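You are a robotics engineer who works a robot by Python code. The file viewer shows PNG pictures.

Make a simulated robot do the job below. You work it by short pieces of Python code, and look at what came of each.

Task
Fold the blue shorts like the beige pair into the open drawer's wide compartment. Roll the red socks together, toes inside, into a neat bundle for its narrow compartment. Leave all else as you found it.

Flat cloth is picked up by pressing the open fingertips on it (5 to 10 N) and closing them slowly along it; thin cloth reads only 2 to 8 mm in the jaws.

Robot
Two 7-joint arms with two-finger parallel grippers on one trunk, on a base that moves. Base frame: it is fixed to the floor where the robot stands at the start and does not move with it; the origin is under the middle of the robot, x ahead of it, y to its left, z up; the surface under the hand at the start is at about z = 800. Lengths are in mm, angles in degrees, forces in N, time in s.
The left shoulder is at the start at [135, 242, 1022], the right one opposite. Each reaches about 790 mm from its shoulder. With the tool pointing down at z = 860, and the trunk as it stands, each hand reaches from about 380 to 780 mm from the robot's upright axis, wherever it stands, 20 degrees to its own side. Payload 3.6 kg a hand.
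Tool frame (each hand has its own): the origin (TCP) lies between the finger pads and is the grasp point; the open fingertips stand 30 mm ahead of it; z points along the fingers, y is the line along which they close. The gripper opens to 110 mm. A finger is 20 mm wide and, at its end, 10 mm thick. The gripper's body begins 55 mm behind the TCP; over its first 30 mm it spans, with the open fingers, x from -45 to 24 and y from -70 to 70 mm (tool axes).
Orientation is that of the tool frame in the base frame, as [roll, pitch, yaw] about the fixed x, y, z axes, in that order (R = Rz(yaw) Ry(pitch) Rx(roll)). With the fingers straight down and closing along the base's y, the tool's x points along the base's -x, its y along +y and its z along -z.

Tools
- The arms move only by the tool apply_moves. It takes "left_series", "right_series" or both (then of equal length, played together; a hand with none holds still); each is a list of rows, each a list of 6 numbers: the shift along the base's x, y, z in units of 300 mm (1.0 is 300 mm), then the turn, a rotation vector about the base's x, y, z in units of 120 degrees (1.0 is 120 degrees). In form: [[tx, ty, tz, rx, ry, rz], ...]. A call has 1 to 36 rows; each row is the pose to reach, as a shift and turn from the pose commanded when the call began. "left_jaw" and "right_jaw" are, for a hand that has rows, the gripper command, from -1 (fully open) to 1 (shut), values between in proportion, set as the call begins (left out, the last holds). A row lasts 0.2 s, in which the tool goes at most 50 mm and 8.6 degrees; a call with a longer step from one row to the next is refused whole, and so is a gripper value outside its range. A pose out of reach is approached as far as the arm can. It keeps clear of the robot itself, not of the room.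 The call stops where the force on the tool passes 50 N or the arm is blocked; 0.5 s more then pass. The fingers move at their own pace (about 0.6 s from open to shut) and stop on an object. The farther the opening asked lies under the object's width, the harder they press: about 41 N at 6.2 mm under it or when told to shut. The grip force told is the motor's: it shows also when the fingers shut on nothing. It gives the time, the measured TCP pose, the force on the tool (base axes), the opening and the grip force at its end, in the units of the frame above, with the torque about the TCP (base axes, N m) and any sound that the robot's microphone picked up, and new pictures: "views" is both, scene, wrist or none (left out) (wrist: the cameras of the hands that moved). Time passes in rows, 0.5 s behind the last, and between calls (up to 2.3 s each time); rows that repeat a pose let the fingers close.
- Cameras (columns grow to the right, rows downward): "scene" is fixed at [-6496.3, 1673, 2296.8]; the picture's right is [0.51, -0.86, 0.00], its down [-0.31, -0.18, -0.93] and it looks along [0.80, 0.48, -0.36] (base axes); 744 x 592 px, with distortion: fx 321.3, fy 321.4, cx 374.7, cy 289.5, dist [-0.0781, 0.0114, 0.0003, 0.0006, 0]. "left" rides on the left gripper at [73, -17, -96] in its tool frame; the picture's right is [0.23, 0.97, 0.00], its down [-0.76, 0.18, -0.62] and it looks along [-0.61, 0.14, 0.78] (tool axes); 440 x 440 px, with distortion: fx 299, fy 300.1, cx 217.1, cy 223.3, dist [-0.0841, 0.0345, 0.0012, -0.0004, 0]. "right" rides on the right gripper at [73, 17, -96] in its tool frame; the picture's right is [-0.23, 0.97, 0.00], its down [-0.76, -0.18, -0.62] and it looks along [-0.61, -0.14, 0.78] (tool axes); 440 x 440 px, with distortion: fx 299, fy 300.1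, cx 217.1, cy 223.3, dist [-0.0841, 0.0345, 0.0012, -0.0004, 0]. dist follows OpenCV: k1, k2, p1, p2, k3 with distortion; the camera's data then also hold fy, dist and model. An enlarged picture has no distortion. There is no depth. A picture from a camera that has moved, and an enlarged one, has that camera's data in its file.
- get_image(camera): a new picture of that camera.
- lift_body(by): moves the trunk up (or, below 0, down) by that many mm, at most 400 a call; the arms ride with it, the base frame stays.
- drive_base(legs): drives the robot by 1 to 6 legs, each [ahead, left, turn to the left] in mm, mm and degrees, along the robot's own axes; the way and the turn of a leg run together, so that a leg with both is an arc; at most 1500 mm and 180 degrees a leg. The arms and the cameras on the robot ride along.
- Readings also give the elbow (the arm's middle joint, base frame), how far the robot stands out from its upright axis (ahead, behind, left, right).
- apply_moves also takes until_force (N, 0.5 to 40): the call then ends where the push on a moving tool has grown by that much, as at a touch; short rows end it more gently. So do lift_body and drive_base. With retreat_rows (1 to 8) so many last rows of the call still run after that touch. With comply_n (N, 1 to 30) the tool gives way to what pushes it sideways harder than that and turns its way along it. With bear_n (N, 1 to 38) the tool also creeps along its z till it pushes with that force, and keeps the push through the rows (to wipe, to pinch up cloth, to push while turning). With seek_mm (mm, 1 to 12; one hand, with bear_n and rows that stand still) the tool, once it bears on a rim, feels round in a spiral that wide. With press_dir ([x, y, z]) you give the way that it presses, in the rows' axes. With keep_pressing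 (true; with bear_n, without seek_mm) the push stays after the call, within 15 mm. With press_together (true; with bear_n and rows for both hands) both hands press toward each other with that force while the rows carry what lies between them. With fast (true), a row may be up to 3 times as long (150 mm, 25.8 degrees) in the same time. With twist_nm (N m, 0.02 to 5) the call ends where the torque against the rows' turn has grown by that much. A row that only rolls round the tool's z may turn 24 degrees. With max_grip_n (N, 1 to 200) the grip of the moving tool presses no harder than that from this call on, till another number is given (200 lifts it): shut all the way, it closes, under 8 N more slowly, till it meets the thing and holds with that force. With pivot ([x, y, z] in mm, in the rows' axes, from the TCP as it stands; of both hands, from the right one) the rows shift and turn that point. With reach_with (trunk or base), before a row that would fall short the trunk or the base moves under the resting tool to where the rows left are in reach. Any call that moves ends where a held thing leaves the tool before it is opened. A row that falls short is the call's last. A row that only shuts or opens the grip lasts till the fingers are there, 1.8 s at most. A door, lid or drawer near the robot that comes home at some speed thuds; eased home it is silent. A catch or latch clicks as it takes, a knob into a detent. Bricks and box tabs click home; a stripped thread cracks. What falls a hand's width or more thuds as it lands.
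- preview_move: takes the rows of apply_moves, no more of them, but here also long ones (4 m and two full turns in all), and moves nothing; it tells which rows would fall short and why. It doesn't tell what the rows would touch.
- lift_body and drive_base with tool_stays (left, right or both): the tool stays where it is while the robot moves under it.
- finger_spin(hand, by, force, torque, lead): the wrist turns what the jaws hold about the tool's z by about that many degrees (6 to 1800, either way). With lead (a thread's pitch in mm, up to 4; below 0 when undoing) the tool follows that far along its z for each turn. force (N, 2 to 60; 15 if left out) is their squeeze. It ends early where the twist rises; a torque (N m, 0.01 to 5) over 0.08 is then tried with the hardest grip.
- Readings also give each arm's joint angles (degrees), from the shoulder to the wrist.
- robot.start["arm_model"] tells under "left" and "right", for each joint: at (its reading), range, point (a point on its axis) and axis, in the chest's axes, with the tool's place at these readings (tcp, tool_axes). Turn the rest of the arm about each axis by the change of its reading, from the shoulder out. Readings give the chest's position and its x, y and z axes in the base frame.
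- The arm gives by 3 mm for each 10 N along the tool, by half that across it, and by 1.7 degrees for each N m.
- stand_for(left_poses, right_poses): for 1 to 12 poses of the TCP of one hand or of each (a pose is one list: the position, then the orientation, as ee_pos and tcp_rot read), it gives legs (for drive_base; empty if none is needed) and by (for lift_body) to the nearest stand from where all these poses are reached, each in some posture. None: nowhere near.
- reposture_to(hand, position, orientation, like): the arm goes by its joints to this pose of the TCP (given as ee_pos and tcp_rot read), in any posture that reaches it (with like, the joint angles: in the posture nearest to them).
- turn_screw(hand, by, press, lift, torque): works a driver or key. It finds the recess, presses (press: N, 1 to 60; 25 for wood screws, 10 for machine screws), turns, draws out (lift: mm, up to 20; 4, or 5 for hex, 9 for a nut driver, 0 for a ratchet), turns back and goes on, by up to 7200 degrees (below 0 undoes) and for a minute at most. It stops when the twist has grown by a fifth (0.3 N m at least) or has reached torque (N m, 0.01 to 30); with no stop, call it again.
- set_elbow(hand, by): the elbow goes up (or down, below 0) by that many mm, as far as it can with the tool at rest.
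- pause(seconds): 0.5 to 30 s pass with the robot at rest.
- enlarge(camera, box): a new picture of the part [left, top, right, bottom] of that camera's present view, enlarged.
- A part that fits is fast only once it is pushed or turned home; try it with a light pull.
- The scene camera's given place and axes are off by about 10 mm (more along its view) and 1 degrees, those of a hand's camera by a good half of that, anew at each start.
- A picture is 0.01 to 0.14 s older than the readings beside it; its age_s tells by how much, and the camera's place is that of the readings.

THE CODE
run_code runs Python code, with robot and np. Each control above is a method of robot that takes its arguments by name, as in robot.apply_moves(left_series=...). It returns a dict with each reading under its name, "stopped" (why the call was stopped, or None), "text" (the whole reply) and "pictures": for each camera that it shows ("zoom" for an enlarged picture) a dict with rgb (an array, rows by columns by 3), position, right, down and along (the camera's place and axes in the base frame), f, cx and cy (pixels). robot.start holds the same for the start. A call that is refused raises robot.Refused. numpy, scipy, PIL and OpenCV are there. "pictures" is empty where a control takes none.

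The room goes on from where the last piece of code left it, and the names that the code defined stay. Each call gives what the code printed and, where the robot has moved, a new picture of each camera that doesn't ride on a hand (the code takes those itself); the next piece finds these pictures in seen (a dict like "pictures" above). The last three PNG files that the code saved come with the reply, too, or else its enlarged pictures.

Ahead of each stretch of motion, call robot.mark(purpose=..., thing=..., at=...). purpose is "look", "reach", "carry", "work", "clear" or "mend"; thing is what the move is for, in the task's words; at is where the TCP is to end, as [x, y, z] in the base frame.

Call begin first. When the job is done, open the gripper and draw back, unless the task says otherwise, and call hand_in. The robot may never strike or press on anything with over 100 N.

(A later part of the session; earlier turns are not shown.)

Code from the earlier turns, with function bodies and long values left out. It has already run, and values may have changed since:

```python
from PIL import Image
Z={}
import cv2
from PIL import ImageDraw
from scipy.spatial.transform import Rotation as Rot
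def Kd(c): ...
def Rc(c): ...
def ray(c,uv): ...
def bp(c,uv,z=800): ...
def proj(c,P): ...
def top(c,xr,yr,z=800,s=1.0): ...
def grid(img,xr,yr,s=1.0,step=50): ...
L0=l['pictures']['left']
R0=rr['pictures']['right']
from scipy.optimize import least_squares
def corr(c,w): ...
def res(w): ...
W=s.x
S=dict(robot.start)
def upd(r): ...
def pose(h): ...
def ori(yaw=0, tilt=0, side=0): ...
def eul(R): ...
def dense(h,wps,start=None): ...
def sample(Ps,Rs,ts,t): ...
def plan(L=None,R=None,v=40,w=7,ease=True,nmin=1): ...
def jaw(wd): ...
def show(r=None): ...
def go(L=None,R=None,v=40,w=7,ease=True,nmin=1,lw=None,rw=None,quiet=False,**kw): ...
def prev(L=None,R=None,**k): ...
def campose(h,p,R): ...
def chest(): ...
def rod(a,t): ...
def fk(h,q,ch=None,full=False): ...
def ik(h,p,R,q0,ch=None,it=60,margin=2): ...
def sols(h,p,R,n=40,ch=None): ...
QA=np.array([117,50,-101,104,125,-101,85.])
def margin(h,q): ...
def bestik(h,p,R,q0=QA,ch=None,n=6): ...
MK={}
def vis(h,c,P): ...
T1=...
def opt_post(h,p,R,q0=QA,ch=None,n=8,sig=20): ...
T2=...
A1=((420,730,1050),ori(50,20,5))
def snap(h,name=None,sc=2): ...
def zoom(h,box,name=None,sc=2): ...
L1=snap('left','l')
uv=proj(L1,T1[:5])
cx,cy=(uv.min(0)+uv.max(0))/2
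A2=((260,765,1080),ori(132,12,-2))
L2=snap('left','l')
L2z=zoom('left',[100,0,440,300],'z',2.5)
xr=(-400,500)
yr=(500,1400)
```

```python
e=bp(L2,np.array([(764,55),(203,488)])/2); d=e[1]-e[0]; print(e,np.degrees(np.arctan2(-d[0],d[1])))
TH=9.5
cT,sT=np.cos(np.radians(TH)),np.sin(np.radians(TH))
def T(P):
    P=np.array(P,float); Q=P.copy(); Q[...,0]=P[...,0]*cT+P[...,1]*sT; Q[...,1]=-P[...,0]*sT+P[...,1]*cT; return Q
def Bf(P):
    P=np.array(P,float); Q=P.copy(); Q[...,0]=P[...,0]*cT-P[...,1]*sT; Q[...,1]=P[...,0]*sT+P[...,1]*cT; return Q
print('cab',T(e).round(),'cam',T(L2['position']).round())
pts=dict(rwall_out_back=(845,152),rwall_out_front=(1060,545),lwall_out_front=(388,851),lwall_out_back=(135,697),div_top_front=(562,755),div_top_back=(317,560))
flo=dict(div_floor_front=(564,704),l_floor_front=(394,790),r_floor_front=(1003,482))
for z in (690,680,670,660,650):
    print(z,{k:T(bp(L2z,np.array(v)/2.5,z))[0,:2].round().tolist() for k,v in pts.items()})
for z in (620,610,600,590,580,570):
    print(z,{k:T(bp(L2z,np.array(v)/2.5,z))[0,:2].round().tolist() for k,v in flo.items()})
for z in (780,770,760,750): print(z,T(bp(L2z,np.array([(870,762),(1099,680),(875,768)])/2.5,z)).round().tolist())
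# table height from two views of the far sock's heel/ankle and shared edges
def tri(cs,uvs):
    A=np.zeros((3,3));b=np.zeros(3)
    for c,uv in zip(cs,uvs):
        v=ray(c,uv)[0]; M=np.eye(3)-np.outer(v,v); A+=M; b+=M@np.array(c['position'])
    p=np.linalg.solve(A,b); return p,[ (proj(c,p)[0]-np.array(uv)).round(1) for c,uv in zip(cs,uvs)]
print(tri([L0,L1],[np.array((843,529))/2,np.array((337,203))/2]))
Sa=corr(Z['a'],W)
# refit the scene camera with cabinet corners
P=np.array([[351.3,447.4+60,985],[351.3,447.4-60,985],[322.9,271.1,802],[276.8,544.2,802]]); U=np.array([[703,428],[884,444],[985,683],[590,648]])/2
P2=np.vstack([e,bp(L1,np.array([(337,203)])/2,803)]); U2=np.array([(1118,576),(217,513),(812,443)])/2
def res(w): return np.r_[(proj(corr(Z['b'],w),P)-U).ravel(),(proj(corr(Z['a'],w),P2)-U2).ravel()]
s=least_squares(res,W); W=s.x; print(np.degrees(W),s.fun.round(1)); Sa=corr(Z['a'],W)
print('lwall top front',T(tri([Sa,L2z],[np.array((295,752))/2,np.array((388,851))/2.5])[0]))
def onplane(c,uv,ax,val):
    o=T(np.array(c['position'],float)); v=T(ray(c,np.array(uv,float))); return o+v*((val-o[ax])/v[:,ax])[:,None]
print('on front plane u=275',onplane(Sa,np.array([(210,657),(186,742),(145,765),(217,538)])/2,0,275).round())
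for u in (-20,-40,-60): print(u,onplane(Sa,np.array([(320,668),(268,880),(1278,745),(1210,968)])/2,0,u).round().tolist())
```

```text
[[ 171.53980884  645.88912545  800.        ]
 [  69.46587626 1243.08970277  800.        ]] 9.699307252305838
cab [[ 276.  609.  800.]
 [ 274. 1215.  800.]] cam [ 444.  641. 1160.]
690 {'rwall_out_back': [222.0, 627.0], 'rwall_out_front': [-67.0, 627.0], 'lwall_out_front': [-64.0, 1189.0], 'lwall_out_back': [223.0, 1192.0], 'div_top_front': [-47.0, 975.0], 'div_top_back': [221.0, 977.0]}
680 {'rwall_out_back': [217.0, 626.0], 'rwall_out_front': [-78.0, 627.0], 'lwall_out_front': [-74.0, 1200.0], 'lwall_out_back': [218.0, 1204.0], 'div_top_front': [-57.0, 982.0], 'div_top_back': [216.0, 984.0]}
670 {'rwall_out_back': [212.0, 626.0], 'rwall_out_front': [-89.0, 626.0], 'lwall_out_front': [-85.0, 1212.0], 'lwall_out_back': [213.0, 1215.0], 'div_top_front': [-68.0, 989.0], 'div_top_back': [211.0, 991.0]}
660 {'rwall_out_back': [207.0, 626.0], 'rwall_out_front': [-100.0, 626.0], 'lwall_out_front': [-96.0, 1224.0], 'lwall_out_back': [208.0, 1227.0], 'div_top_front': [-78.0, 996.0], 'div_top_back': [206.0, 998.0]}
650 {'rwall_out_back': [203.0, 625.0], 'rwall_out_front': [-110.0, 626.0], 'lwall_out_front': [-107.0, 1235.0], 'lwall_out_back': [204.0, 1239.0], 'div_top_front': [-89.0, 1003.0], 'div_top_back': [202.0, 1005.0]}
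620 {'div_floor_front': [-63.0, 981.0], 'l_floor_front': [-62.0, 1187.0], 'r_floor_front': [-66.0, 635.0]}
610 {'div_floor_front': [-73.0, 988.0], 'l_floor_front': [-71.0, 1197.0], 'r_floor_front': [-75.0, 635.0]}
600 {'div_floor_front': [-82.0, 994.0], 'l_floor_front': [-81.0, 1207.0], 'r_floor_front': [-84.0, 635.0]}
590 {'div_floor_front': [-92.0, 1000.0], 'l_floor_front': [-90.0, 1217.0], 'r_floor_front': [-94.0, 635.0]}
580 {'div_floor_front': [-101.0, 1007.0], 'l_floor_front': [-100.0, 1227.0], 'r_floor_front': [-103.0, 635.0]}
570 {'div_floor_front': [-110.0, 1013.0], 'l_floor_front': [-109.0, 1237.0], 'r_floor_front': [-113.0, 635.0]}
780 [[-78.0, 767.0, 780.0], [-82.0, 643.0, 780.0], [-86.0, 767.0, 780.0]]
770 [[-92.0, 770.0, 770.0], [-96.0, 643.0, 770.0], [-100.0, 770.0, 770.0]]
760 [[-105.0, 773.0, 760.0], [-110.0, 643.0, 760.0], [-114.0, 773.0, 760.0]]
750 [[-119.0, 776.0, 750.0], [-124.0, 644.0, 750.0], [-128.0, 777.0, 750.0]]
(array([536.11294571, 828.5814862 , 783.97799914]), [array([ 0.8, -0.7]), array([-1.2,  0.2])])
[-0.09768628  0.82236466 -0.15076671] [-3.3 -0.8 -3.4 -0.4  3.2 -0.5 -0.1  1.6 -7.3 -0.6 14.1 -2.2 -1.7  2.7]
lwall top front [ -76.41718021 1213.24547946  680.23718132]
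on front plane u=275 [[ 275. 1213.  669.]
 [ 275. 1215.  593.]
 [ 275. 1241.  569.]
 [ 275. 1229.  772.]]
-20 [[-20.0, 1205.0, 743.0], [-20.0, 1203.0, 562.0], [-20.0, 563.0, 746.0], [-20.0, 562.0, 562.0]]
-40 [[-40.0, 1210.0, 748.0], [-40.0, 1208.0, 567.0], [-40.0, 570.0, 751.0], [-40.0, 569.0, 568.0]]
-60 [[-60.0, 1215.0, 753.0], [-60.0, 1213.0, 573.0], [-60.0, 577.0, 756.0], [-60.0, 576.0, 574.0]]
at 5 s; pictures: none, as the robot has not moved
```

```python
zl1=zoom('left',[60,115,130,185],'z1',2); zl2=zoom('left',[285,165,355,235],'z2',2)
zr1=zoom('right',[60,170,130,240],None); zr2=zoom('right',[305,125,375,195],None)
def tipcorners(h,wd=None):
    p,R=pose(h); wd=S[h+'_grip_width'] if wd is None else wd
    return p+R.apply([[10,-wd/2,30],[-10,-wd/2,30],[10,wd/2,30],[-10,wd/2,30],[10,-wd/2-10,30],[10,wd/2+10,30]])
ims=[]
for h,c in (('left',zl1),('left',zl2),('right',zr1),('right',zr2)):
    im=Image.fromarray(c['rgb']).copy(); d=ImageDraw.Draw(im)
    for u,v in proj(c,tipcorners(h)): d.ellipse([u-3,v-3,u+3,v+3],outline=(255,0,0)); 
    print(h,proj(c,tipcorners(h)).round().tolist(),c['f']); ims.append(np.array(im))
import os
for f in ('z1.png','z2.png'): os.remove(f)
Image.fromarray(np.vstack([np.hstack(ims[:2]),np.hstack(ims[2:])])).save('z.png')
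```

```text
left [[273.0, 158.0], [275.0, 389.0], [1640.0, 446.0], [1538.0, 633.0], [132.0, 128.0], [1750.0, 469.0]] 1774.7
left [[-1116.0, -154.0], [-1114.0, 83.0], [280.0, 141.0], [175.0, 331.0], [-1260.0, -184.0], [392.0, 164.0]] 1812.4
right [[280.0, 116.0], [384.0, 305.0], [1669.0, -179.0], [1667.0, 56.0], [168.0, 139.0], [1812.0, -209.0]] 1797.5
right [[-1205.0, 390.0], [-1102.0, 577.0], [167.0, 99.0], [164.0, 331.0], [-1315.0, 413.0], [308.0, 69.0]] 1774.7
at 5 s; pictures: z.png
```

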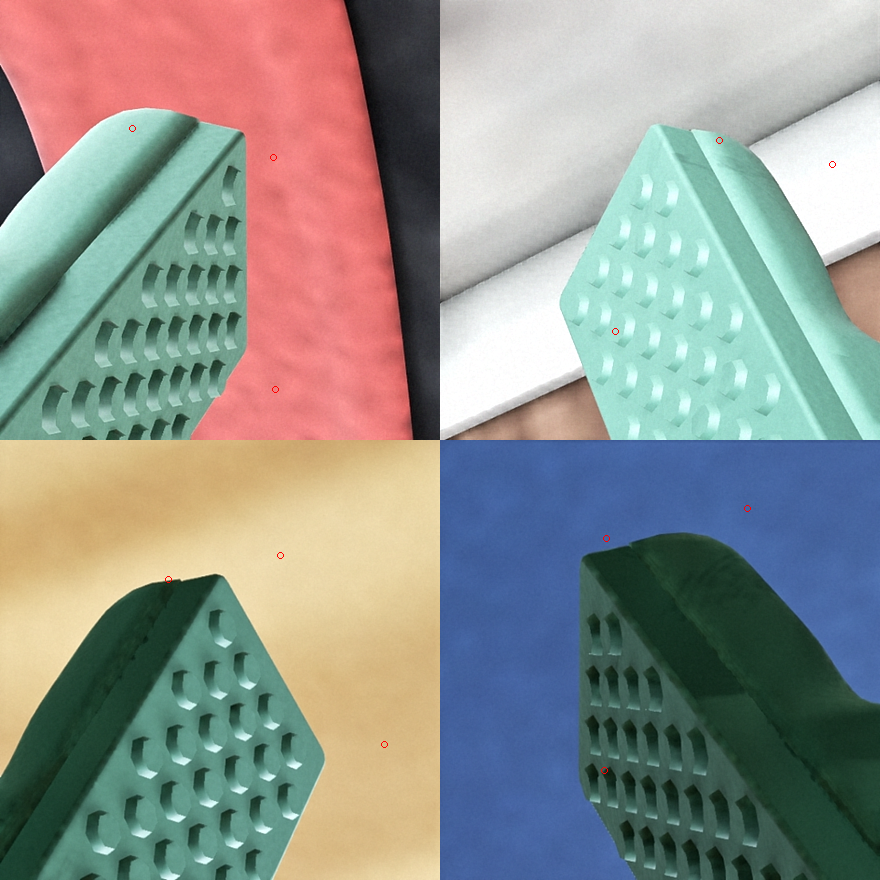

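```python
OBS=dict(left=[(zl1,0,(246,129)),(zl1,1,(247,355)),(zl2,2,(212,122)),(zl2,3,(118,306))],
         right=[(zr1,0,(222,133)),(zr1,1,(327,319)),(zr2,2,(141,115)),(zr2,3,(140,351))])
MC={'left':np.zeros(6),'right':np.zeros(6)}
def fix(c,h,x=None):
    # correction in the camera's own axes: shift (mm), turn (deg)
    x=MC[h] if x is None else x
    M=Rc(c); c2=dict(c); c2['position']=np.array(c['position'],float)+x[:3]@M
    M2=Rot.from_rotvec(np.radians(x[3:])).as_matrix().T@M
    c2['right'],c2['down'],c2['along']=M2; return c2
TC={h:tipcorners(h) for h in MC}
def tipres(h,x): return np.concatenate([(proj(fix(c,h,x),TC[h][i])[0]-uv)/4 for c,i,uv in OBS[h]])
for h in MC:
    s=least_squares(lambda x:np.r_[tipres(h,x),x[:3]/3.5,x[3:]/0.4],np.zeros(6)); MC[h]=s.x; print(h,s.x.round(2),s.fun[:8].round(1))
l0,l1,l2,l2z=[fix(c,'left') for c in (L0,L1,L2,L2z)]; r0=fix(R0,'right')
print(tri([l0,l1],[np.array((843,529))/2,np.array((337,203))/2]))
ZT=787
xr=(0,900); yr=(550,1400)
a=top(l1,xr,yr,ZT,1.1); b=top(l2,xr,yr,ZT,1.1); c0=top(l0,xr,yr,ZT,1.1)
def red(a): a=a.astype(int); return ((a[...,0]-a[...,1]>60)&(a[...,0]-a[...,2]>60)&(a[...,1]-a[...,2]<25))
grid((np.dstack([red(a),red(b),red(c0)])*200).astype(np.uint8),xr,yr,1.1).save('z.png')
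```

```text
left [ 3.4   2.66 -3.95 -0.03  0.22 -0.5 ] [-0.2  0.1  0.1  0.5  0.7 -0.7 -0.5  0.1]
right [ 2.96 -1.94  3.53 -0.03  0.18 -0.26] [-0.4 -0.7  0.9  1.  -0.1 -0.2 -0.2 -0. ]
(array([528.77516895, 826.59527819, 793.48228909]), [array([ 0.1, -0.1]), array([-0.1,  0. ])])
at 5 s; pictures: z.png
```

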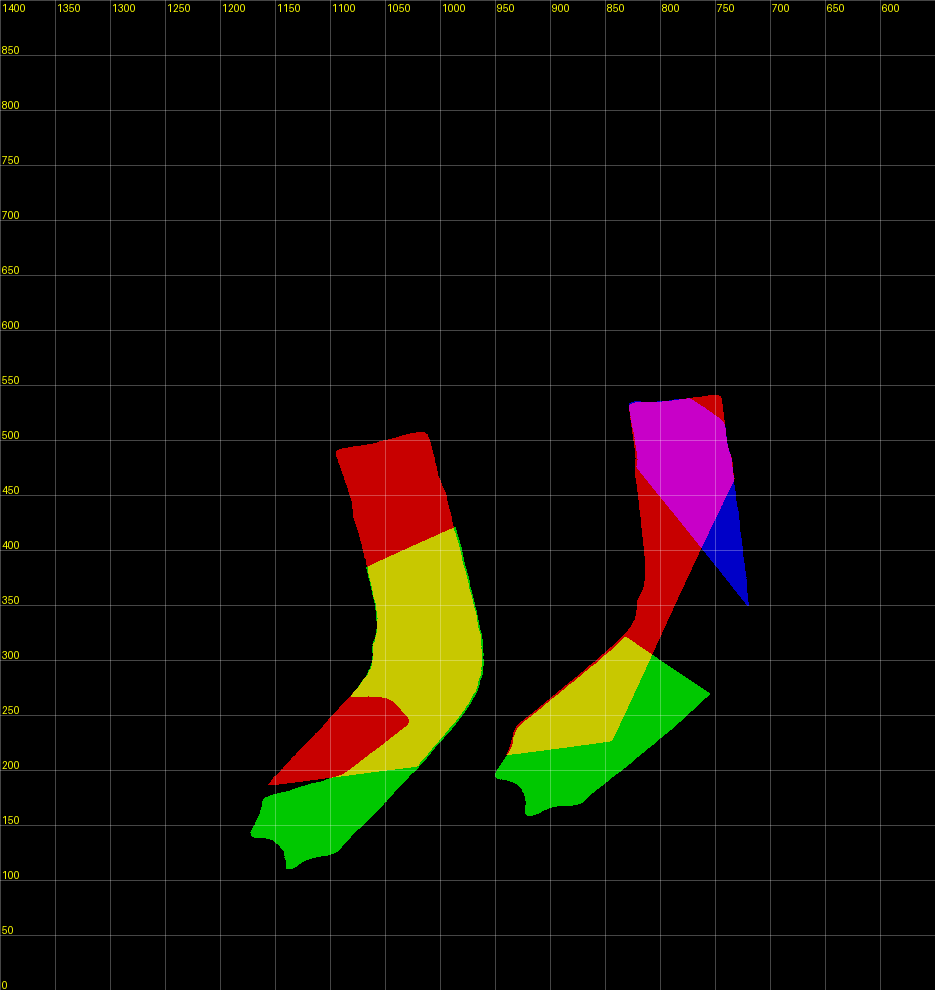

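```python
ZT=789
def topT(c,ur,vr,z=None,s=1.0):
    z=ZT if z is None else z
    xs=np.arange(ur[1],ur[0],-1/s); ys=np.arange(vr[1],vr[0],-1/s)
    X,Y=np.meshgrid(xs,ys,indexing='ij')
    uv=proj(c,Bf(np.c_[X.ravel(),Y.ravel(),np.full(X.size,z)])).astype(np.float32)
    return cv2.remap(c['rgb'],uv[:,0].reshape(X.shape),uv[:,1].reshape(X.shape),cv2.INTER_CUBIC)
e=bp(l2,np.array([(764,55),(203,488)])/2,ZT); print(T(e).round())
hem=bp(l0,np.array([[62,15],[685,58]])/2,ZT+3); print('hem L',T(hem).round(),'hem R',T(bp(r0,np.array([[282,337]])/2,ZT+3)).round())
P=np.vstack([[[351.3,447.4+60,985],[351.3,447.4-60,985]],hem]); U=np.array([[703,428],[884,444],[985,683],[590,648]])/2
P2=np.vstack([e,bp(l1,np.array([(337,203),(529,404),(479,357),(239,94)])/2,ZT+3)]); U2=np.array([(1118,576),(217,513),(812,443),(461,416),(548,421),(915,453)])/2
def corr2(c,w):
    c2=corr(c,w[:3]); c2['position']=np.array(c['position'])+w[3:]; return c2
def res(w): return np.r_[(proj(corr2(Z['b'],w),P)-U).ravel(),(proj(corr2(Z['a'],w),P2)-U2).ravel(),w[3:]/15]
s=least_squares(res,np.r_[W,0,0,0]); W2=s.x; print(np.degrees(W2[:3]),W2[3:],s.fun.round(1))
Sa=corr2(Z['a'],W2); Sb=corr2(Z['b'],W2)
ur=(200,1050); vr=(-330,900)
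A=topT(Sb,ur,vr,ZT+3); 
for c,h in((l0,'left'),(r0,'right')):
    c2=dict(c); c2['rgb']=c['rgb']*MK[h][...,None]; B=topT(c2,ur,vr,ZT+3); m=B.min(2)>0; A[m]=(0.35*A[m]+0.65*B[m])
grid(A,ur,vr).save('ts.png')
for z in (675,670,665,660): print(z,{k:T(bp(l2z,np.array(v)/2.5,z))[0,:2].round().tolist() for k,v in pts.items()})
for z in (605,600,595,590): print(z,{k:T(bp(l2z,np.array(v)/2.5,z))[0,:2].round().tolist() for k,v in flo.items()})
print('on front plane',onplane(Sa,np.array([(210,657),(186,742),(145,765),(217,538)])/2,0,272).round())
for u in (-90,-105): print(u,onplane(Sa,np.array([(320,668),(268,880),(1278,745),(1210,968)])/2,0,u).round().tolist())
```

```text
[[ 269.  603.  789.]
 [ 260. 1237.  789.]]
hem L [[365. 210. 792.]
 [362. 498. 792.]] hem R [[ 376. -142.  792.]]
[-0.63548775  1.21803245  0.21249948] [-46.84465483 -19.37979115  39.74801931] [ 0.9 -4.3  0.1 -3.2  5.2  2.2 -4.2  2.5 -1.3  2.4  4.8 -3.2 -4.5  1.1
 -7.5 -0.4  5.   1.3  1.1  1.4 -3.1 -1.3  2.6]
675 {'rwall_out_back': [213.0, 622.0], 'rwall_out_front': [-86.0, 620.0], 'lwall_out_front': [-89.0, 1204.0], 'lwall_out_back': [208.0, 1211.0], 'div_top_front': [-69.0, 982.0], 'div_top_back': [208.0, 986.0]}
670 {'rwall_out_back': [210.0, 622.0], 'rwall_out_front': [-91.0, 619.0], 'lwall_out_front': [-95.0, 1210.0], 'lwall_out_back': [206.0, 1217.0], 'div_top_front': [-75.0, 985.0], 'div_top_back': [206.0, 990.0]}
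665 {'rwall_out_back': [208.0, 622.0], 'rwall_out_front': [-97.0, 619.0], 'lwall_out_front': [-100.0, 1216.0], 'lwall_out_back': [203.0, 1223.0], 'div_top_front': [-80.0, 989.0], 'div_top_back': [203.0, 993.0]}
660 {'rwall_out_back': [206.0, 621.0], 'rwall_out_front': [-102.0, 619.0], 'lwall_out_front': [-106.0, 1222.0], 'lwall_out_back': [201.0, 1229.0], 'div_top_front': [-85.0, 992.0], 'div_top_back': [201.0, 997.0]}
605 {'div_floor_front': [-84.0, 986.0], 'l_floor_front': [-85.0, 1199.0], 'r_floor_front': [-82.0, 628.0]}
600 {'div_floor_front': [-89.0, 990.0], 'l_floor_front': [-90.0, 1204.0], 'r_floor_front': [-87.0, 628.0]}
595 {'div_floor_front': [-93.0, 993.0], 'l_floor_front': [-94.0, 1209.0], 'r_floor_front': [-91.0, 628.0]}
590 {'div_floor_front': [-98.0, 996.0], 'l_floor_front': [-99.0, 1214.0], 'r_floor_front': [-96.0, 628.0]}
on front plane [[ 272. 1217.  654.]
 [ 272. 1219.  577.]
 [ 272. 1244.  553.]
 [ 272. 1235.  758.]]
-90 [[-90.0, 1224.0, 748.0], [-90.0, 1221.0, 567.0], [-90.0, 586.0, 757.0], [-90.0, 583.0, 574.0]]
-105 [[-105.0, 1228.0, 752.0], [-105.0, 1224.0, 571.0], [-105.0, 591.0, 761.0], [-105.0, 588.0, 578.0]]
at 5 s; pictures: ts.png
```

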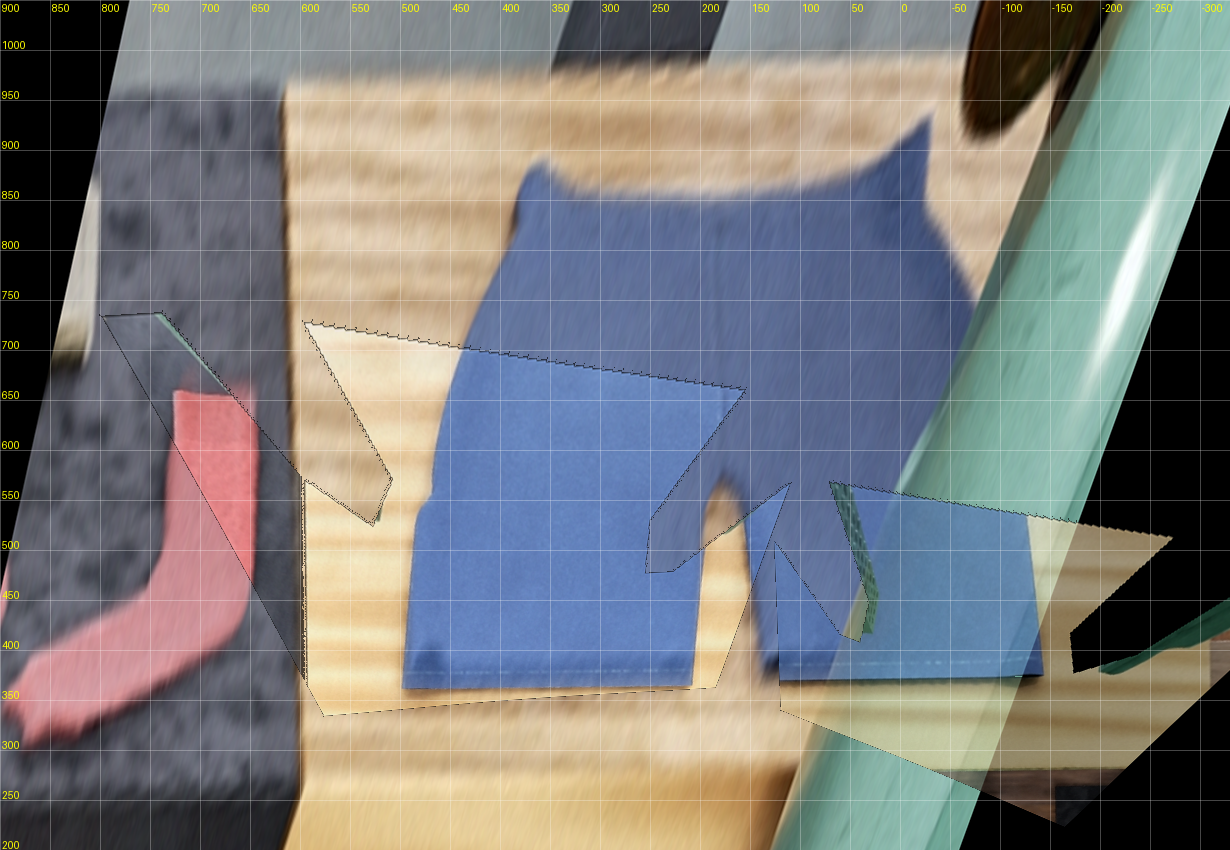

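```python
def chest_at(u,v,hd):
    cp0=np.array(robot.start['chest position'])-[-2.2,-0.6,0]; cR0=np.array(robot.start['chest axes']).T
    Rz=Rot.from_euler('z',hd+TH,degrees=True).as_matrix()
    return Bf([u,v,0])+Rz@cp0, Rz@cR0
def oT(yaw=0,tilt=0,side=0): return ori(yaw+TH,tilt,side)
def tipT(u,v,h,R):
    # TCP for fingertip centre at (u,v), h over the top
    return Bf([u,v,ZT+h])-R.apply([0,0,30])
def test(h,u,v,z,R,st,q0):
    ch=chest_at(*st); b=opt_post(h,tipT(u,v,z,R),R,q0,ch,n=10)
    if b: return b[0],b[1].tolist(),T(fk(h,b[1],ch,True)[2][3]).round().tolist()
qR=S['right_joint angles']
for t in (25,30,35,40): print('L start',t,test('left',825,5,5,oT(0,t),(0,0,-9.5),QA))
for t,sd in ((30,0),(30,-20),(30,-35),(30,-45)): print('L end',t,sd,test('left',825,325,20,oT(0,t,sd),(0,270,-9.5),QA))
for t in (0,10,20):
    print('R start',t,test('right',400,-112,5,oT(0,t),(0,0,-9.5),qR),test('right',400,-112,5,oT(0,t),(0,0,-9.5),QA))
    for sd in (0,-15,-25,-35): print('R end',t,sd,test('right',400,425,20,oT(0,t,sd),(0,270,-9.5),qR),test('right',400,425,20,oT(0,t,sd),(0,270,-9.5),QA))
print(oT(0,0,-30).apply([0,0,1]))
```

```text
L start 25 (25, [104.0, 2.0, -81.0, 29.0, 88.0, -83.0, 62.0], [480.0, 147.0, 1000.0])
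L start 30 (31, [106.0, 8.0, -92.0, 42.0, 89.0, -77.0, 71.0], [486.0, 179.0, 1005.0])
L start 35 (35, [105.0, 12.0, -92.0, 51.0, 81.0, -75.0, 78.0], [488.0, 201.0, 1000.0])
L start 40 (38, [105.0, 15.0, -96.0, 58.0, 75.0, -72.0, 85.0], [488.0, 217.0, 998.0])
L end 30 0 (41, [108.0, 18.0, -92.0, 53.0, 90.0, -78.0, 72.0], [488.0, 504.0, 1016.0])
L end 30 -20 (51, [102.0, 28.0, -84.0, 58.0, 99.0, -63.0, 51.0], [479.0, 558.0, 990.0])
L end 30 -35 (51, [96.0, 30.0, -73.0, 53.0, 113.0, -60.0, 29.0], [472.0, 570.0, 967.0])
L end 30 -45 (43, [86.0, 25.0, -46.0, 45.0, 111.0, -71.0, 18.0], [467.0, 552.0, 927.0])
R start 0 (21, [121.0, 21.0, -104.0, 123.0, -112.0, 91.0, -116.0], [374.0, -393.0, 1078.0]) (21, [125.0, 20.0, -107.0, 123.0, 122.0, -85.0, 115.0], [372.0, -388.0, 1098.0])
R end 0 0 None None
R end 0 -15 None None
R end 0 -25 None None
R end 0 -35 None None
R start 10 (13, [106.0, 23.0, -90.0, 131.0, -139.0, 113.0, -119.0], [374.0, -403.0, 1007.0]) (13, [122.0, 21.0, -104.0, 131.0, 110.0, -91.0, 128.0], [373.0, -393.0, 1083.0])
R end 10 0 None None
R end 10 -15 None None
R end 10 -25 None None
R end 10 -35 None None
R start 20 (7, [124.0, 19.0, -107.0, 137.0, -136.0, 93.0, -96.0], [375.0, -383.0, 1093.0]) (7, [122.0, 19.0, -105.0, 137.0, 100.0, -96.0, 140.0], [377.0, -383.0, 1084.0])
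R end 20 0 None None
R end 20 -15 None None
R end 20 -25 None None
R end 20 -35 None None
[ 0.0825238 -0.4931428 -0.8660254]
at 5 s; pictures: none, as the robot has not moved
```

```python
QB=np.array([125,30,-100,100,-110,100,-140.])
for st in ((0,270,0),(0,300,0),(0,300,10)):
    print(st,'R end',test('right',400,425,20,oT(0,0,0),st,qR),test('right',400,425,20,oT(0,0,0),st,QA),'L',test('left',825,325,20,oT(0,42,-10),st,QA))
print('plan B')
for hd in (10,20,30):
    for v0 in (-150,-100,-50,0):
        st=(0,v0,hd); print(st,'L',test('left',400,-112,5,oT(0,0),st,QA),'R',test('right',825,5,5,oT(0,30),st,QA))
    for v0 in (200,260):
      for sd in (0,-25):
        st=(0,v0,hd); print('  end',st,sd,'L',test('left',400,425,20,oT(0,0,sd),st,QA),'R',test('right',825,325,20,oT(0,35,sd),st,QA))
```

```text
(0, 270, 0) R end (8, [110.0, -15.0, -90.0, 87.0, -124.0, 109.0, -113.0], [431.0, 138.0, 1028.0]) (8, [112.0, -15.0, -91.0, 87.0, 127.0, -107.0, 136.0], [431.0, 138.0, 1037.0]) L (33, [102.0, 10.0, -87.0, 52.0, 75.0, -59.0, 64.0], [448.0, 538.0, 986.0])
(0, 300, 0) R end (14, [114.0, -9.0, -93.0, 94.0, -118.0, 104.0, -109.0], [440.0, 137.0, 1048.0]) (13, [117.0, -10.0, -95.0, 95.0, 128.0, -99.0, 134.0], [437.0, 142.0, 1062.0]) L (27, [104.0, 4.0, -91.0, 47.0, 77.0, -57.0, 65.0], [450.0, 535.0, 995.0])
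(0, 300, 10) R end (27, [116.0, 4.0, -95.0, 107.0, -116.0, 101.0, -99.0], [482.0, 148.0, 1058.0]) (27, [114.0, 4.0, -94.0, 107.0, 127.0, -103.0, 145.0], [483.0, 148.0, 1048.0]) L None
plan B
(0, -150, 10) L (30, [109.0, 7.0, -91.0, 113.0, 124.0, -108.0, 130.0], [400.0, 176.0, 1022.0]) R None
(0, -100, 10) L (21, [113.0, -2.0, -95.0, 105.0, 124.0, -101.0, 128.0], [406.0, 177.0, 1042.0]) R None
(0, -50, 10) L (12, [104.0, -11.0, -87.0, 96.0, 124.0, -115.0, 135.0], [404.0, 178.0, 998.0]) R (15, [106.0, -8.0, -93.0, 18.0, 92.0, -74.0, 62.0], [465.0, -139.0, 1005.0])
(0, 0, 10) L (3, [110.0, -20.0, -92.0, 84.0, 125.0, -106.0, 128.0], [395.0, 180.0, 1026.0]) R (31, [106.0, 8.0, -94.0, 42.0, 90.0, -76.0, 71.0], [488.0, -174.0, 1004.0])
  end (0, 200, 10) 0 L (14, [115.0, 44.0, -96.0, 130.0, 126.0, -104.0, 108.0], [299.0, 698.0, 1045.0]) R None
  end (0, 200, 10) -25 L (15, [99.0, 60.0, -81.0, 129.0, 125.0, -86.0, 81.0], [225.0, 746.0, 995.0]) R None
  end (0, 260, 10) 0 L (17, [109.0, 32.0, -89.0, 127.0, 127.0, -111.0, 121.0], [345.0, 710.0, 1023.0]) R (21, [107.0, -2.0, -95.0, 33.0, 86.0, -74.0, 73.0], [476.0, 140.0, 1009.0])
  end (0, 260, 10) -25 L (14, [109.0, 50.0, -93.0, 130.0, 119.0, -76.0, 89.0], [275.0, 778.0, 1021.0]) R None
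(0, -150, 20) L (17, [113.0, -6.0, -95.0, 101.0, 125.0, -101.0, 118.0], [355.0, 172.0, 1042.0]) R None
(0, -100, 20) L (8, [109.0, -15.0, -92.0, 93.0, 124.0, -107.0, 122.0], [360.0, 173.0, 1022.0]) R (34, [106.0, 11.0, -93.0, 43.0, 89.0, -80.0, 81.0], [515.0, -202.0, 1005.0])
(0, -50, 20) L None R (45, [104.0, 22.0, -88.0, 56.0, 85.0, -84.0, 84.0], [524.0, -212.0, 997.0])
(0, 0, 20) L None R (54, [104.0, 31.0, -88.0, 65.0, 85.0, -84.0, 83.0], [523.0, -211.0, 999.0])
  end (0, 200, 20) 0 L (25, [129.0, 25.0, -110.0, 119.0, 126.0, -85.0, 93.0], [273.0, 671.0, 1114.0]) R (33, [105.0, 10.0, -88.0, 46.0, 80.0, -82.0, 86.0], [513.0, 103.0, 1002.0])
  end (0, 200, 20) -25 L (25, [102.0, 43.0, -85.0, 119.0, 126.0, -86.0, 79.0], [213.0, 739.0, 995.0]) R None
  end (0, 260, 20) 0 L (29, [120.0, 17.0, -99.0, 115.0, 126.0, -96.0, 107.0], [308.0, 698.0, 1077.0]) R (46, [109.0, 23.0, -97.0, 61.0, 84.0, -80.0, 90.0], [525.0, 93.0, 1019.0])
  end (0, 260, 20) -25 L (25, [107.0, 34.0, -91.0, 119.0, 121.0, -78.0, 86.0], [253.0, 770.0, 1012.0]) R None
(0, -150, 30) L (5, [109.0, -18.0, -92.0, 89.0, 124.0, -107.0, 112.0], [309.0, 165.0, 1022.0]) R (47, [107.0, 24.0, -94.0, 54.0, 88.0, -84.0, 90.0], [547.0, -229.0, 1010.0])
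(0, -100, 30) L None R (57, [103.0, 34.0, -87.0, 66.0, 85.0, -89.0, 92.0], [552.0, -233.0, 995.0])
(0, -50, 30) L None R (65, [94.0, 42.0, -72.0, 74.0, 80.0, -95.0, 90.0], [545.0, -231.0, 966.0])
(0, 0, 30) L None R (64, [85.0, 47.0, -58.0, 80.0, 77.0, -100.0, 86.0], [534.0, -214.0, 943.0])
  end (0, 200, 30) 0 L (36, [117.0, 13.0, -97.0, 107.0, 127.0, -99.0, 93.0], [244.0, 669.0, 1062.0]) R (55, [106.0, 32.0, -92.0, 68.0, 81.0, -87.0, 97.0], [552.0, 78.0, 1007.0])
  end (0, 200, 30) -25 L (37, [97.0, 26.0, -79.0, 107.0, 127.0, -95.0, 78.0], [192.0, 719.0, 967.0]) R (30, [104.0, 8.0, -89.0, 32.0, 80.0, -108.0, 98.0], [517.0, 203.0, 996.0])
  end (0, 260, 30) 0 L (26, [116.0, 3.0, -96.0, 103.0, 127.0, -100.0, 101.0], [274.0, 683.0, 1058.0]) R (66, [99.0, 43.0, -80.0, 78.0, 78.0, -92.0, 95.0], [548.0, 76.0, 984.0])
  end (0, 260, 30) -25 L (37, [106.0, 18.0, -90.0, 107.0, 124.0, -82.0, 80.0], [228.0, 751.0, 1007.0]) R (47, [104.0, 24.0, -90.0, 55.0, 84.0, -115.0, 107.0], [546.0, 181.0, 997.0])
at 5 s; pictures: none, as the robot has not moved
```

```python
def standT():
    x,y,hd=S['robot x, y, heading']; p=T([x,y,0]); return np.array([p[0],p[1],hd-TH])
def legs_to(*sts):
    cur=standT(); out=[]
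    for st in sts:
        d=np.array(st[:2])-cur[:2]; a=np.radians(cur[2]); dh=st[2]-cur[2]
        out.append([float(d[0]*np.cos(a)+d[1]*np.sin(a)),float(-d[0]*np.sin(a)+d[1]*np.cos(a)),float(dh)]); cur=np.array(st,float)
    return out
st=(0,-15,0)
for p,R in ((Bf([600,170,1030]),oT(0,25)),(Bf([620,150,1000]),oT(0,25)),(Bf([600,120,1020]),oT(0,22))):
    c=campose('left',p,R); print(vis('left',c,Bf([(860,380,792),(865,-15,792),(565,177,792),(700,-90,792),(700,440,792),(800,-40,792)]))*1, opt_post('left',p,R,QA,chest_at(*st)))
print(test('left',810,0,5,oT(0,38),st,QA),test('left',810,0,5,oT(0,34),st,QA))
print(legs_to(st))
```

```text
[1 0 0 0 1 1] (38, array([ 126.,   40.,  -80.,  101.,  126., -119.,  101.]))
[0 0 0 0 0 1] (45, array([ 123.,   36.,  -82.,   98.,  119., -114.,   99.]))
[0 1 0 1 0 1] (36, array([ 133.,   32.,  -91.,   97.,  128., -110.,  100.]))
(19, [104.0, -4.0, -94.0, 38.0, 79.0, -68.0, 72.0], [445.0, 177.0, 994.0]) (14, [104.0, -9.0, -89.0, 28.0, 83.0, -71.0, 64.0], [440.0, 150.0, 997.0])
[[4.650933279853106, -14.202423060361545, 9.4]]
at 5 s; pictures: none, as the robot has not moved
```

```python
PT=Bf([(860,380,795),(865,-15,800),(855,180,792),(750,-70,792),(750,420,792),(800,-40,792),(700,177,792)])
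for p,R in ((Bf([660,170,1030]),oT(0,35)),(Bf([680,150,1040]),oT(-5,35)),(Bf([680,130,1050]),oT(-5,32)),(Bf([690,150,1060]),oT(-8,30))):
    c=campose('left',p,R); print(vis('left',c,PT)*1, opt_post('left',p,R,QA,chest_at(*st)))
```

```text
[1 1 1 0 0 1 0] (43, array([ 127.,   38.,  -85.,   95.,  109., -104.,   90.]))
[1 1 1 0 0 0 0] (44, array([ 126.,   34.,  -83.,   88.,  109., -101.,   81.]))
[1 1 1 0 0 1 0] (49, array([ 121.,   28.,  -72.,   83.,  111., -114.,   85.]))
[1 1 1 0 0 1 0] (48, array([ 122.,   28.,  -72.,   77.,  114., -114.,   77.]))
at 5 s; pictures: none, as the robot has not moved
```

```python
p,R=Bf([680,130,1040]),oT(-3,33)
robot.mark(purpose='reach',thing='blue shorts',at=p.round().tolist())
r=upd(robot.drive_base(legs=legs_to(st))); show(r); print(standT())
q=opt_post('left',p,R,QA)[1]
r=upd(robot.reposture_to(hand='left',position=p.tolist(),orientation=eul(R),like=q.tolist())); show(r)
def cam(h,name=None): return fix(snap(h,name),h)
def zm(h,box,name=None,sc=2): return fix(zoom(h,box,name,sc),h)
l3=cam('left','l'); r3=cam('right')
ur=(200,1000); vr=(-330,650)
A=topT(l3,ur,vr,ZT+3,1.2); c2=dict(r3); c2['rgb']=r3['rgb']*MK['right'][...,None]; B=topT(c2,ur,vr,ZT+3,1.2); m=B.min(2)>0; A[m]=B[m]
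grid(A,ur,vr,1.2).save('tl.png')
```

```text
clock 6.2; stopped None; robot x, y, heading [3.0, -11.6, 9.5]; chest position [121.5, 5.9, 1028.4]; 
left [138.5, 783.3, 1080.6] [-177.7, 12.3, -38.5] F [0.2, 0.4, -0.1] w 109.9 gf 0.1 q [34.7, 124.9, -29.7, 52.3, 152.9, -122.2, 123.8] elb [35.9, 503.9, 1189.0]
right [351.3, 46.9, 953.6] [179.8, -0.2, -170.6] F [0.4, 0.2, -0.4] w 109.9 gf 0.0 q [130.4, 12.0, -83.2, 121.0, -100.3, 107.1, -104.2] elb [469.1, -218.0, 1139.9]
[  1.04430458 -11.9360558    0.        ]
clock 10.5; stopped None; robot x, y, heading [3.0, -11.5, 9.5]; chest position [121.2, 5.8, 1028.9]; 
left [649.4, 240.7, 1039.4] [-179.8, 32.8, -173.6] F [-0.2, 0.7, -0.1] w 109.9 gf 0.0 q [125.1, 29.5, -81.5, 85.5, 110.4, -106.2, 86.1] elb [348.0, 419.0, 1107.0]
right [351.2, 46.8, 953.7] [179.8, -0.2, -170.6] F [-0.2, 0.5, 0.1] w 109.9 gf 0.0 q [130.3, 12.0, -83.2, 121.0, -100.3, 107.1, -104.2] elb [469.1, -218.0, 1139.9]
at 10 s; pictures: scene, l.png, tl.png
```

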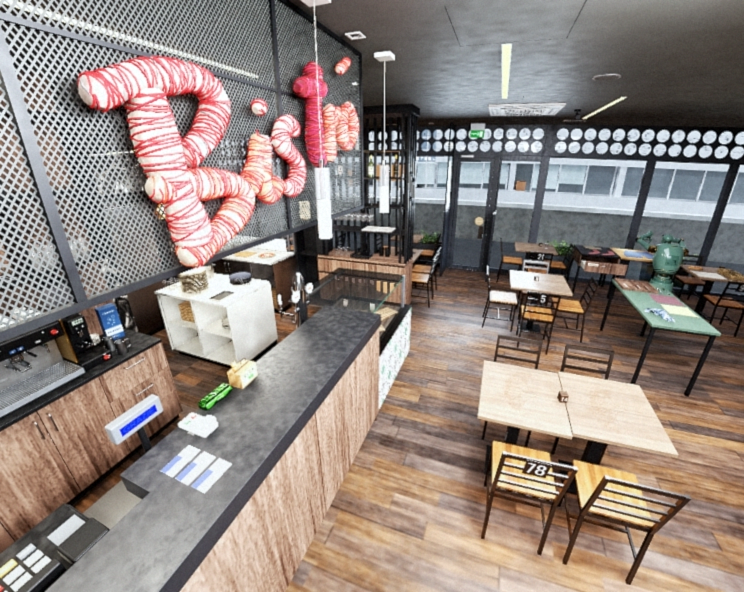

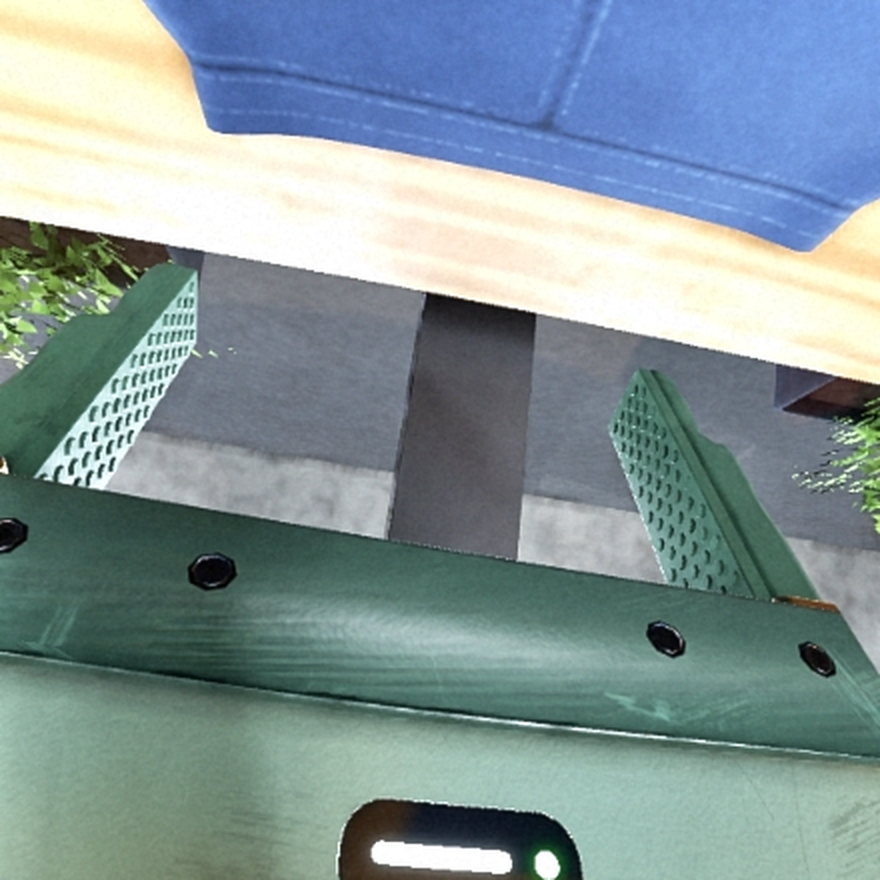

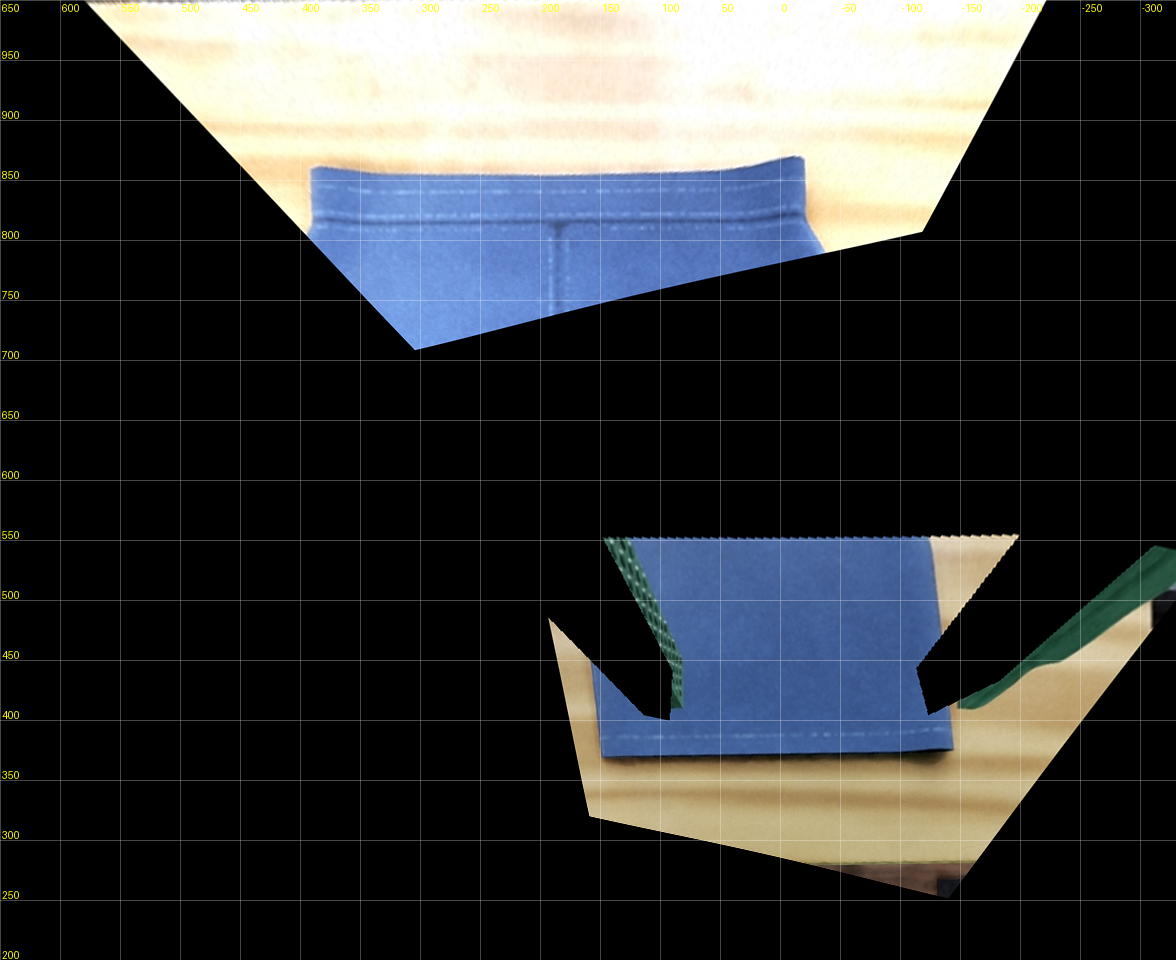

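```python
uv=proj(r3,Bf([390,-135,792]))[0]; a=zm('right',[uv[0]-45,uv[1]-45,uv[0]+45,uv[1]+45],'z1',2)
uv=proj(l3,Bf([835,-10,795]))[0]; b=zm('left',[uv[0]-45,max(0,uv[1]-45),uv[0]+45,max(0,uv[1]-45)+90],'z2',2)
c=robot.enlarge(camera='scene',box=[622,236,660,266])['pictures']['zoom']; Image.fromarray(c['rgb']).resize((1116,885),Image.LANCZOS).save('z3.png')
print(T(tri([l3,Sb],[np.array((211,130))/2,np.array((1075,548))/2])[0]))
```

```text
[853.95002293  -4.52363714 808.36716959]
at 10 s; pictures: z1.png, z2.png, z3.png
```

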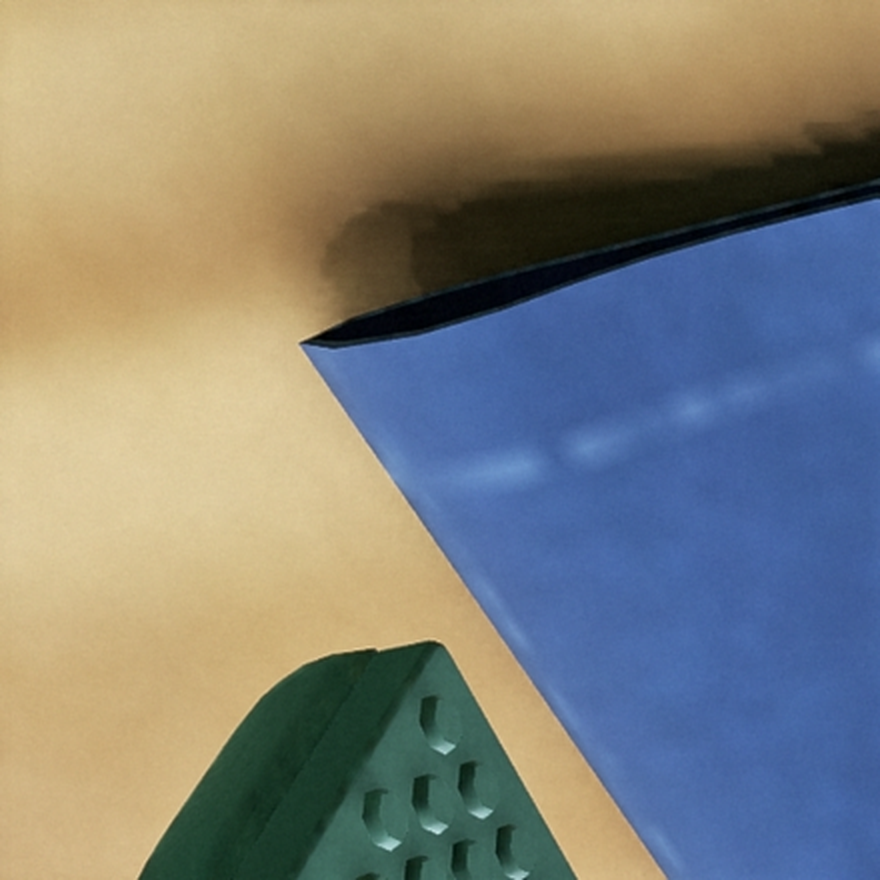

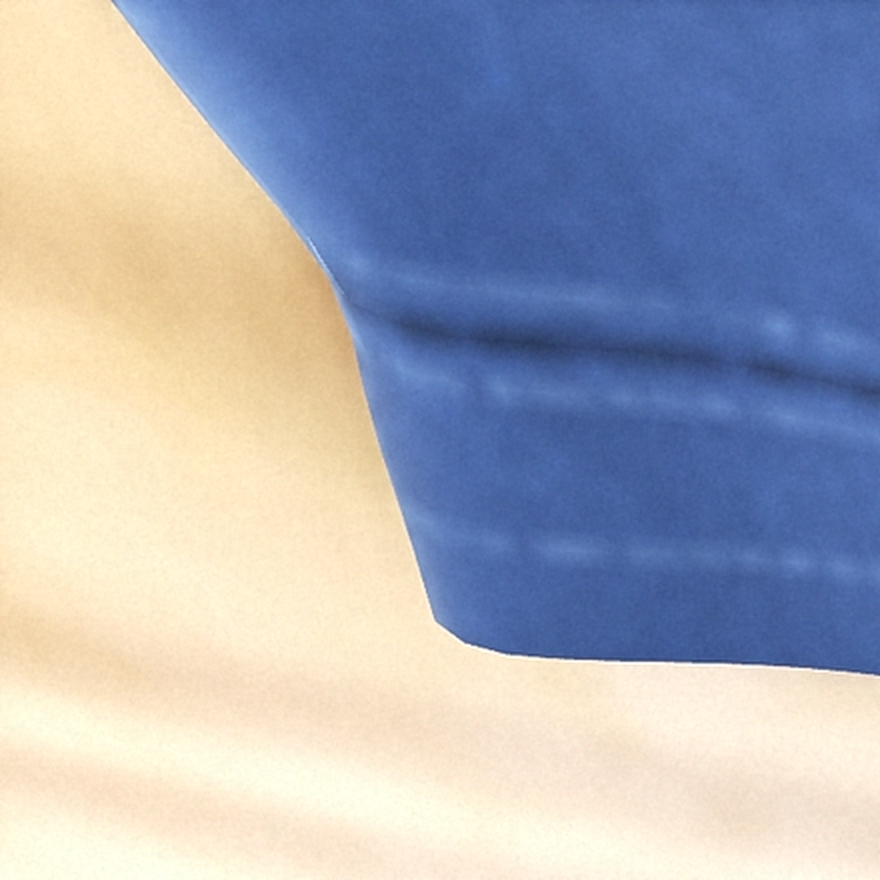

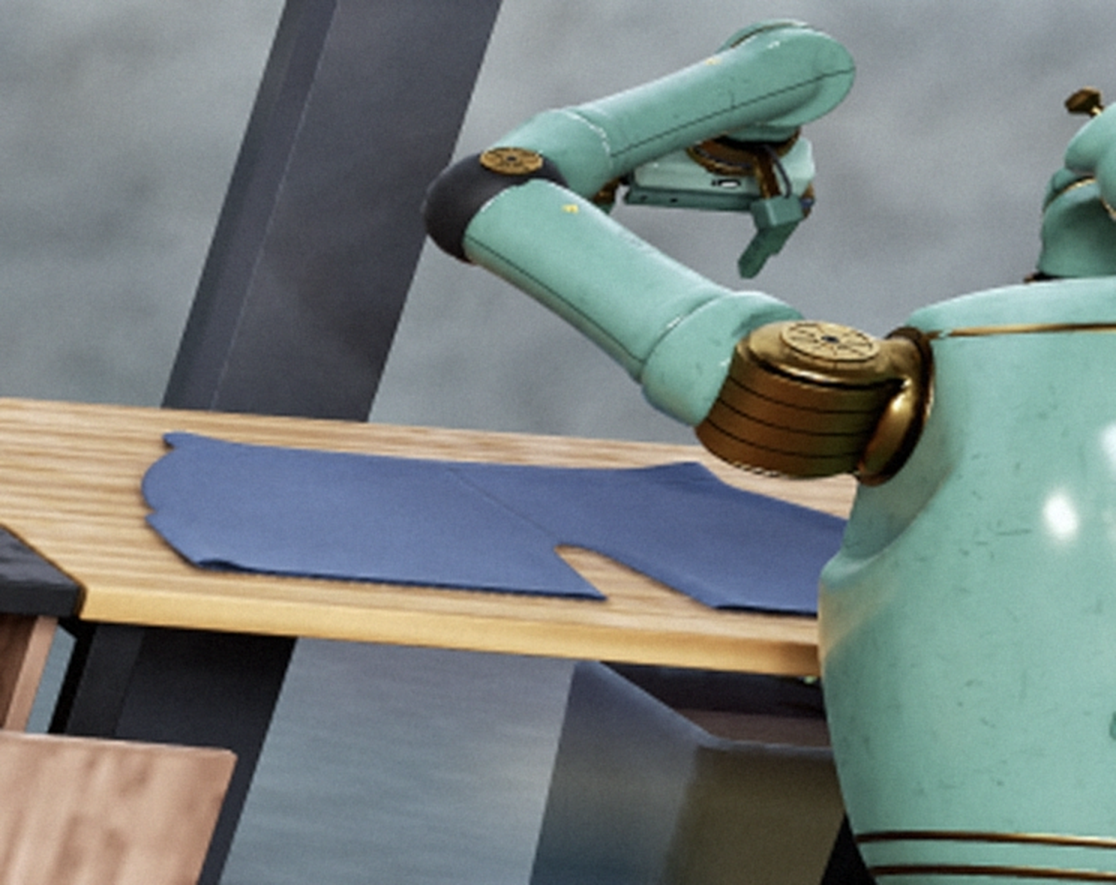

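```python
RL=oT(0,42); RR=oT(0,0)
gl=tipT(820,17,36,RL); gr=tipT(402,-109,24,RR)
robot.mark(purpose='reach',thing='blue shorts',at=gl.round().tolist())
LL=[(tipT(800,35,110,oT(0,40)),oT(0,40)),(gl,RL)]; RRr=[(tipT(390,-90,70,RR),RR),(gr,RR)]
prev(L=LL,R=RRr); prev(L=LL+[(tipT(820,17,3,RL),RL)])
go(L=LL,R=RRr,lw=46,rw=46)
l4=cam('left','l'); r4=cam('right','r')
def tips(h):
    p,R=pose(h); return T(p+R.apply([0,0,30]))-[0,0,ZT]
print(tips('left'),tips('right'))
def ov(c,h,ur,vr,s=3,z=3,step=20):
    im=grid(topT(c,ur,vr,ZT+z,s),ur,vr,s,step); d=ImageDraw.Draw(im); p,R=pose(h); w=S[h+'_grip_width']/2
    for sg in(-1,1):
        q=T(p+R.apply([[10,sg*w,30],[-10,sg*w,30],[-10,sg*(w+10),30],[10,sg*(w+10),30]]))
        d.polygon([((vr[1]-a[1])*s,(ur[1]-a[0])*s) for a in q],outline=(255,0,0))
    return im
a=ov(l4,'left',(720,900),(-80,100)); b=ov(r4,'right',(310,490),(-200,-20))
Image.fromarray(np.hstack([np.array(a),np.array(b)])).save('z.png')
```

```text
7 rows: every row is in reach
8 rows: every row is in reach
clock 12.4; stopped None; robot x, y, heading [2.9, -11.5, 9.5]; chest position [120.9, 5.9, 1029.0]; 
left [785.6, 148.3, 848.1] [179.6, 42.1, -170.5] F [-0.4, 0.7, -0.4] w 46.1 gf 0.1 q [104.0, 0.8, -87.1, 46.9, 71.0, -72.4, 75.4] elb [410.9, 274.0, 998.2]
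right [413.6, -42.0, 843.2] [-180.0, 0.2, -170.5] F [0.2, 0.1, -0.3] w 46.6 gf 0.1 q [120.3, 31.7, -99.1, 131.6, -114.6, 97.7, -111.1] elb [474.1, -322.0, 1074.2]
  > left joints allow a turn about the tool's z of: [250.0, -100.0]
  > right joints allow a turn about the tool's z of: [320.0, -60.0]
[819.41483695  16.81419335  36.84126721] [ 401.10044489 -109.68768505   24.20018277]
at 12 s; pictures: scene, l.png, r.png, z.png
```

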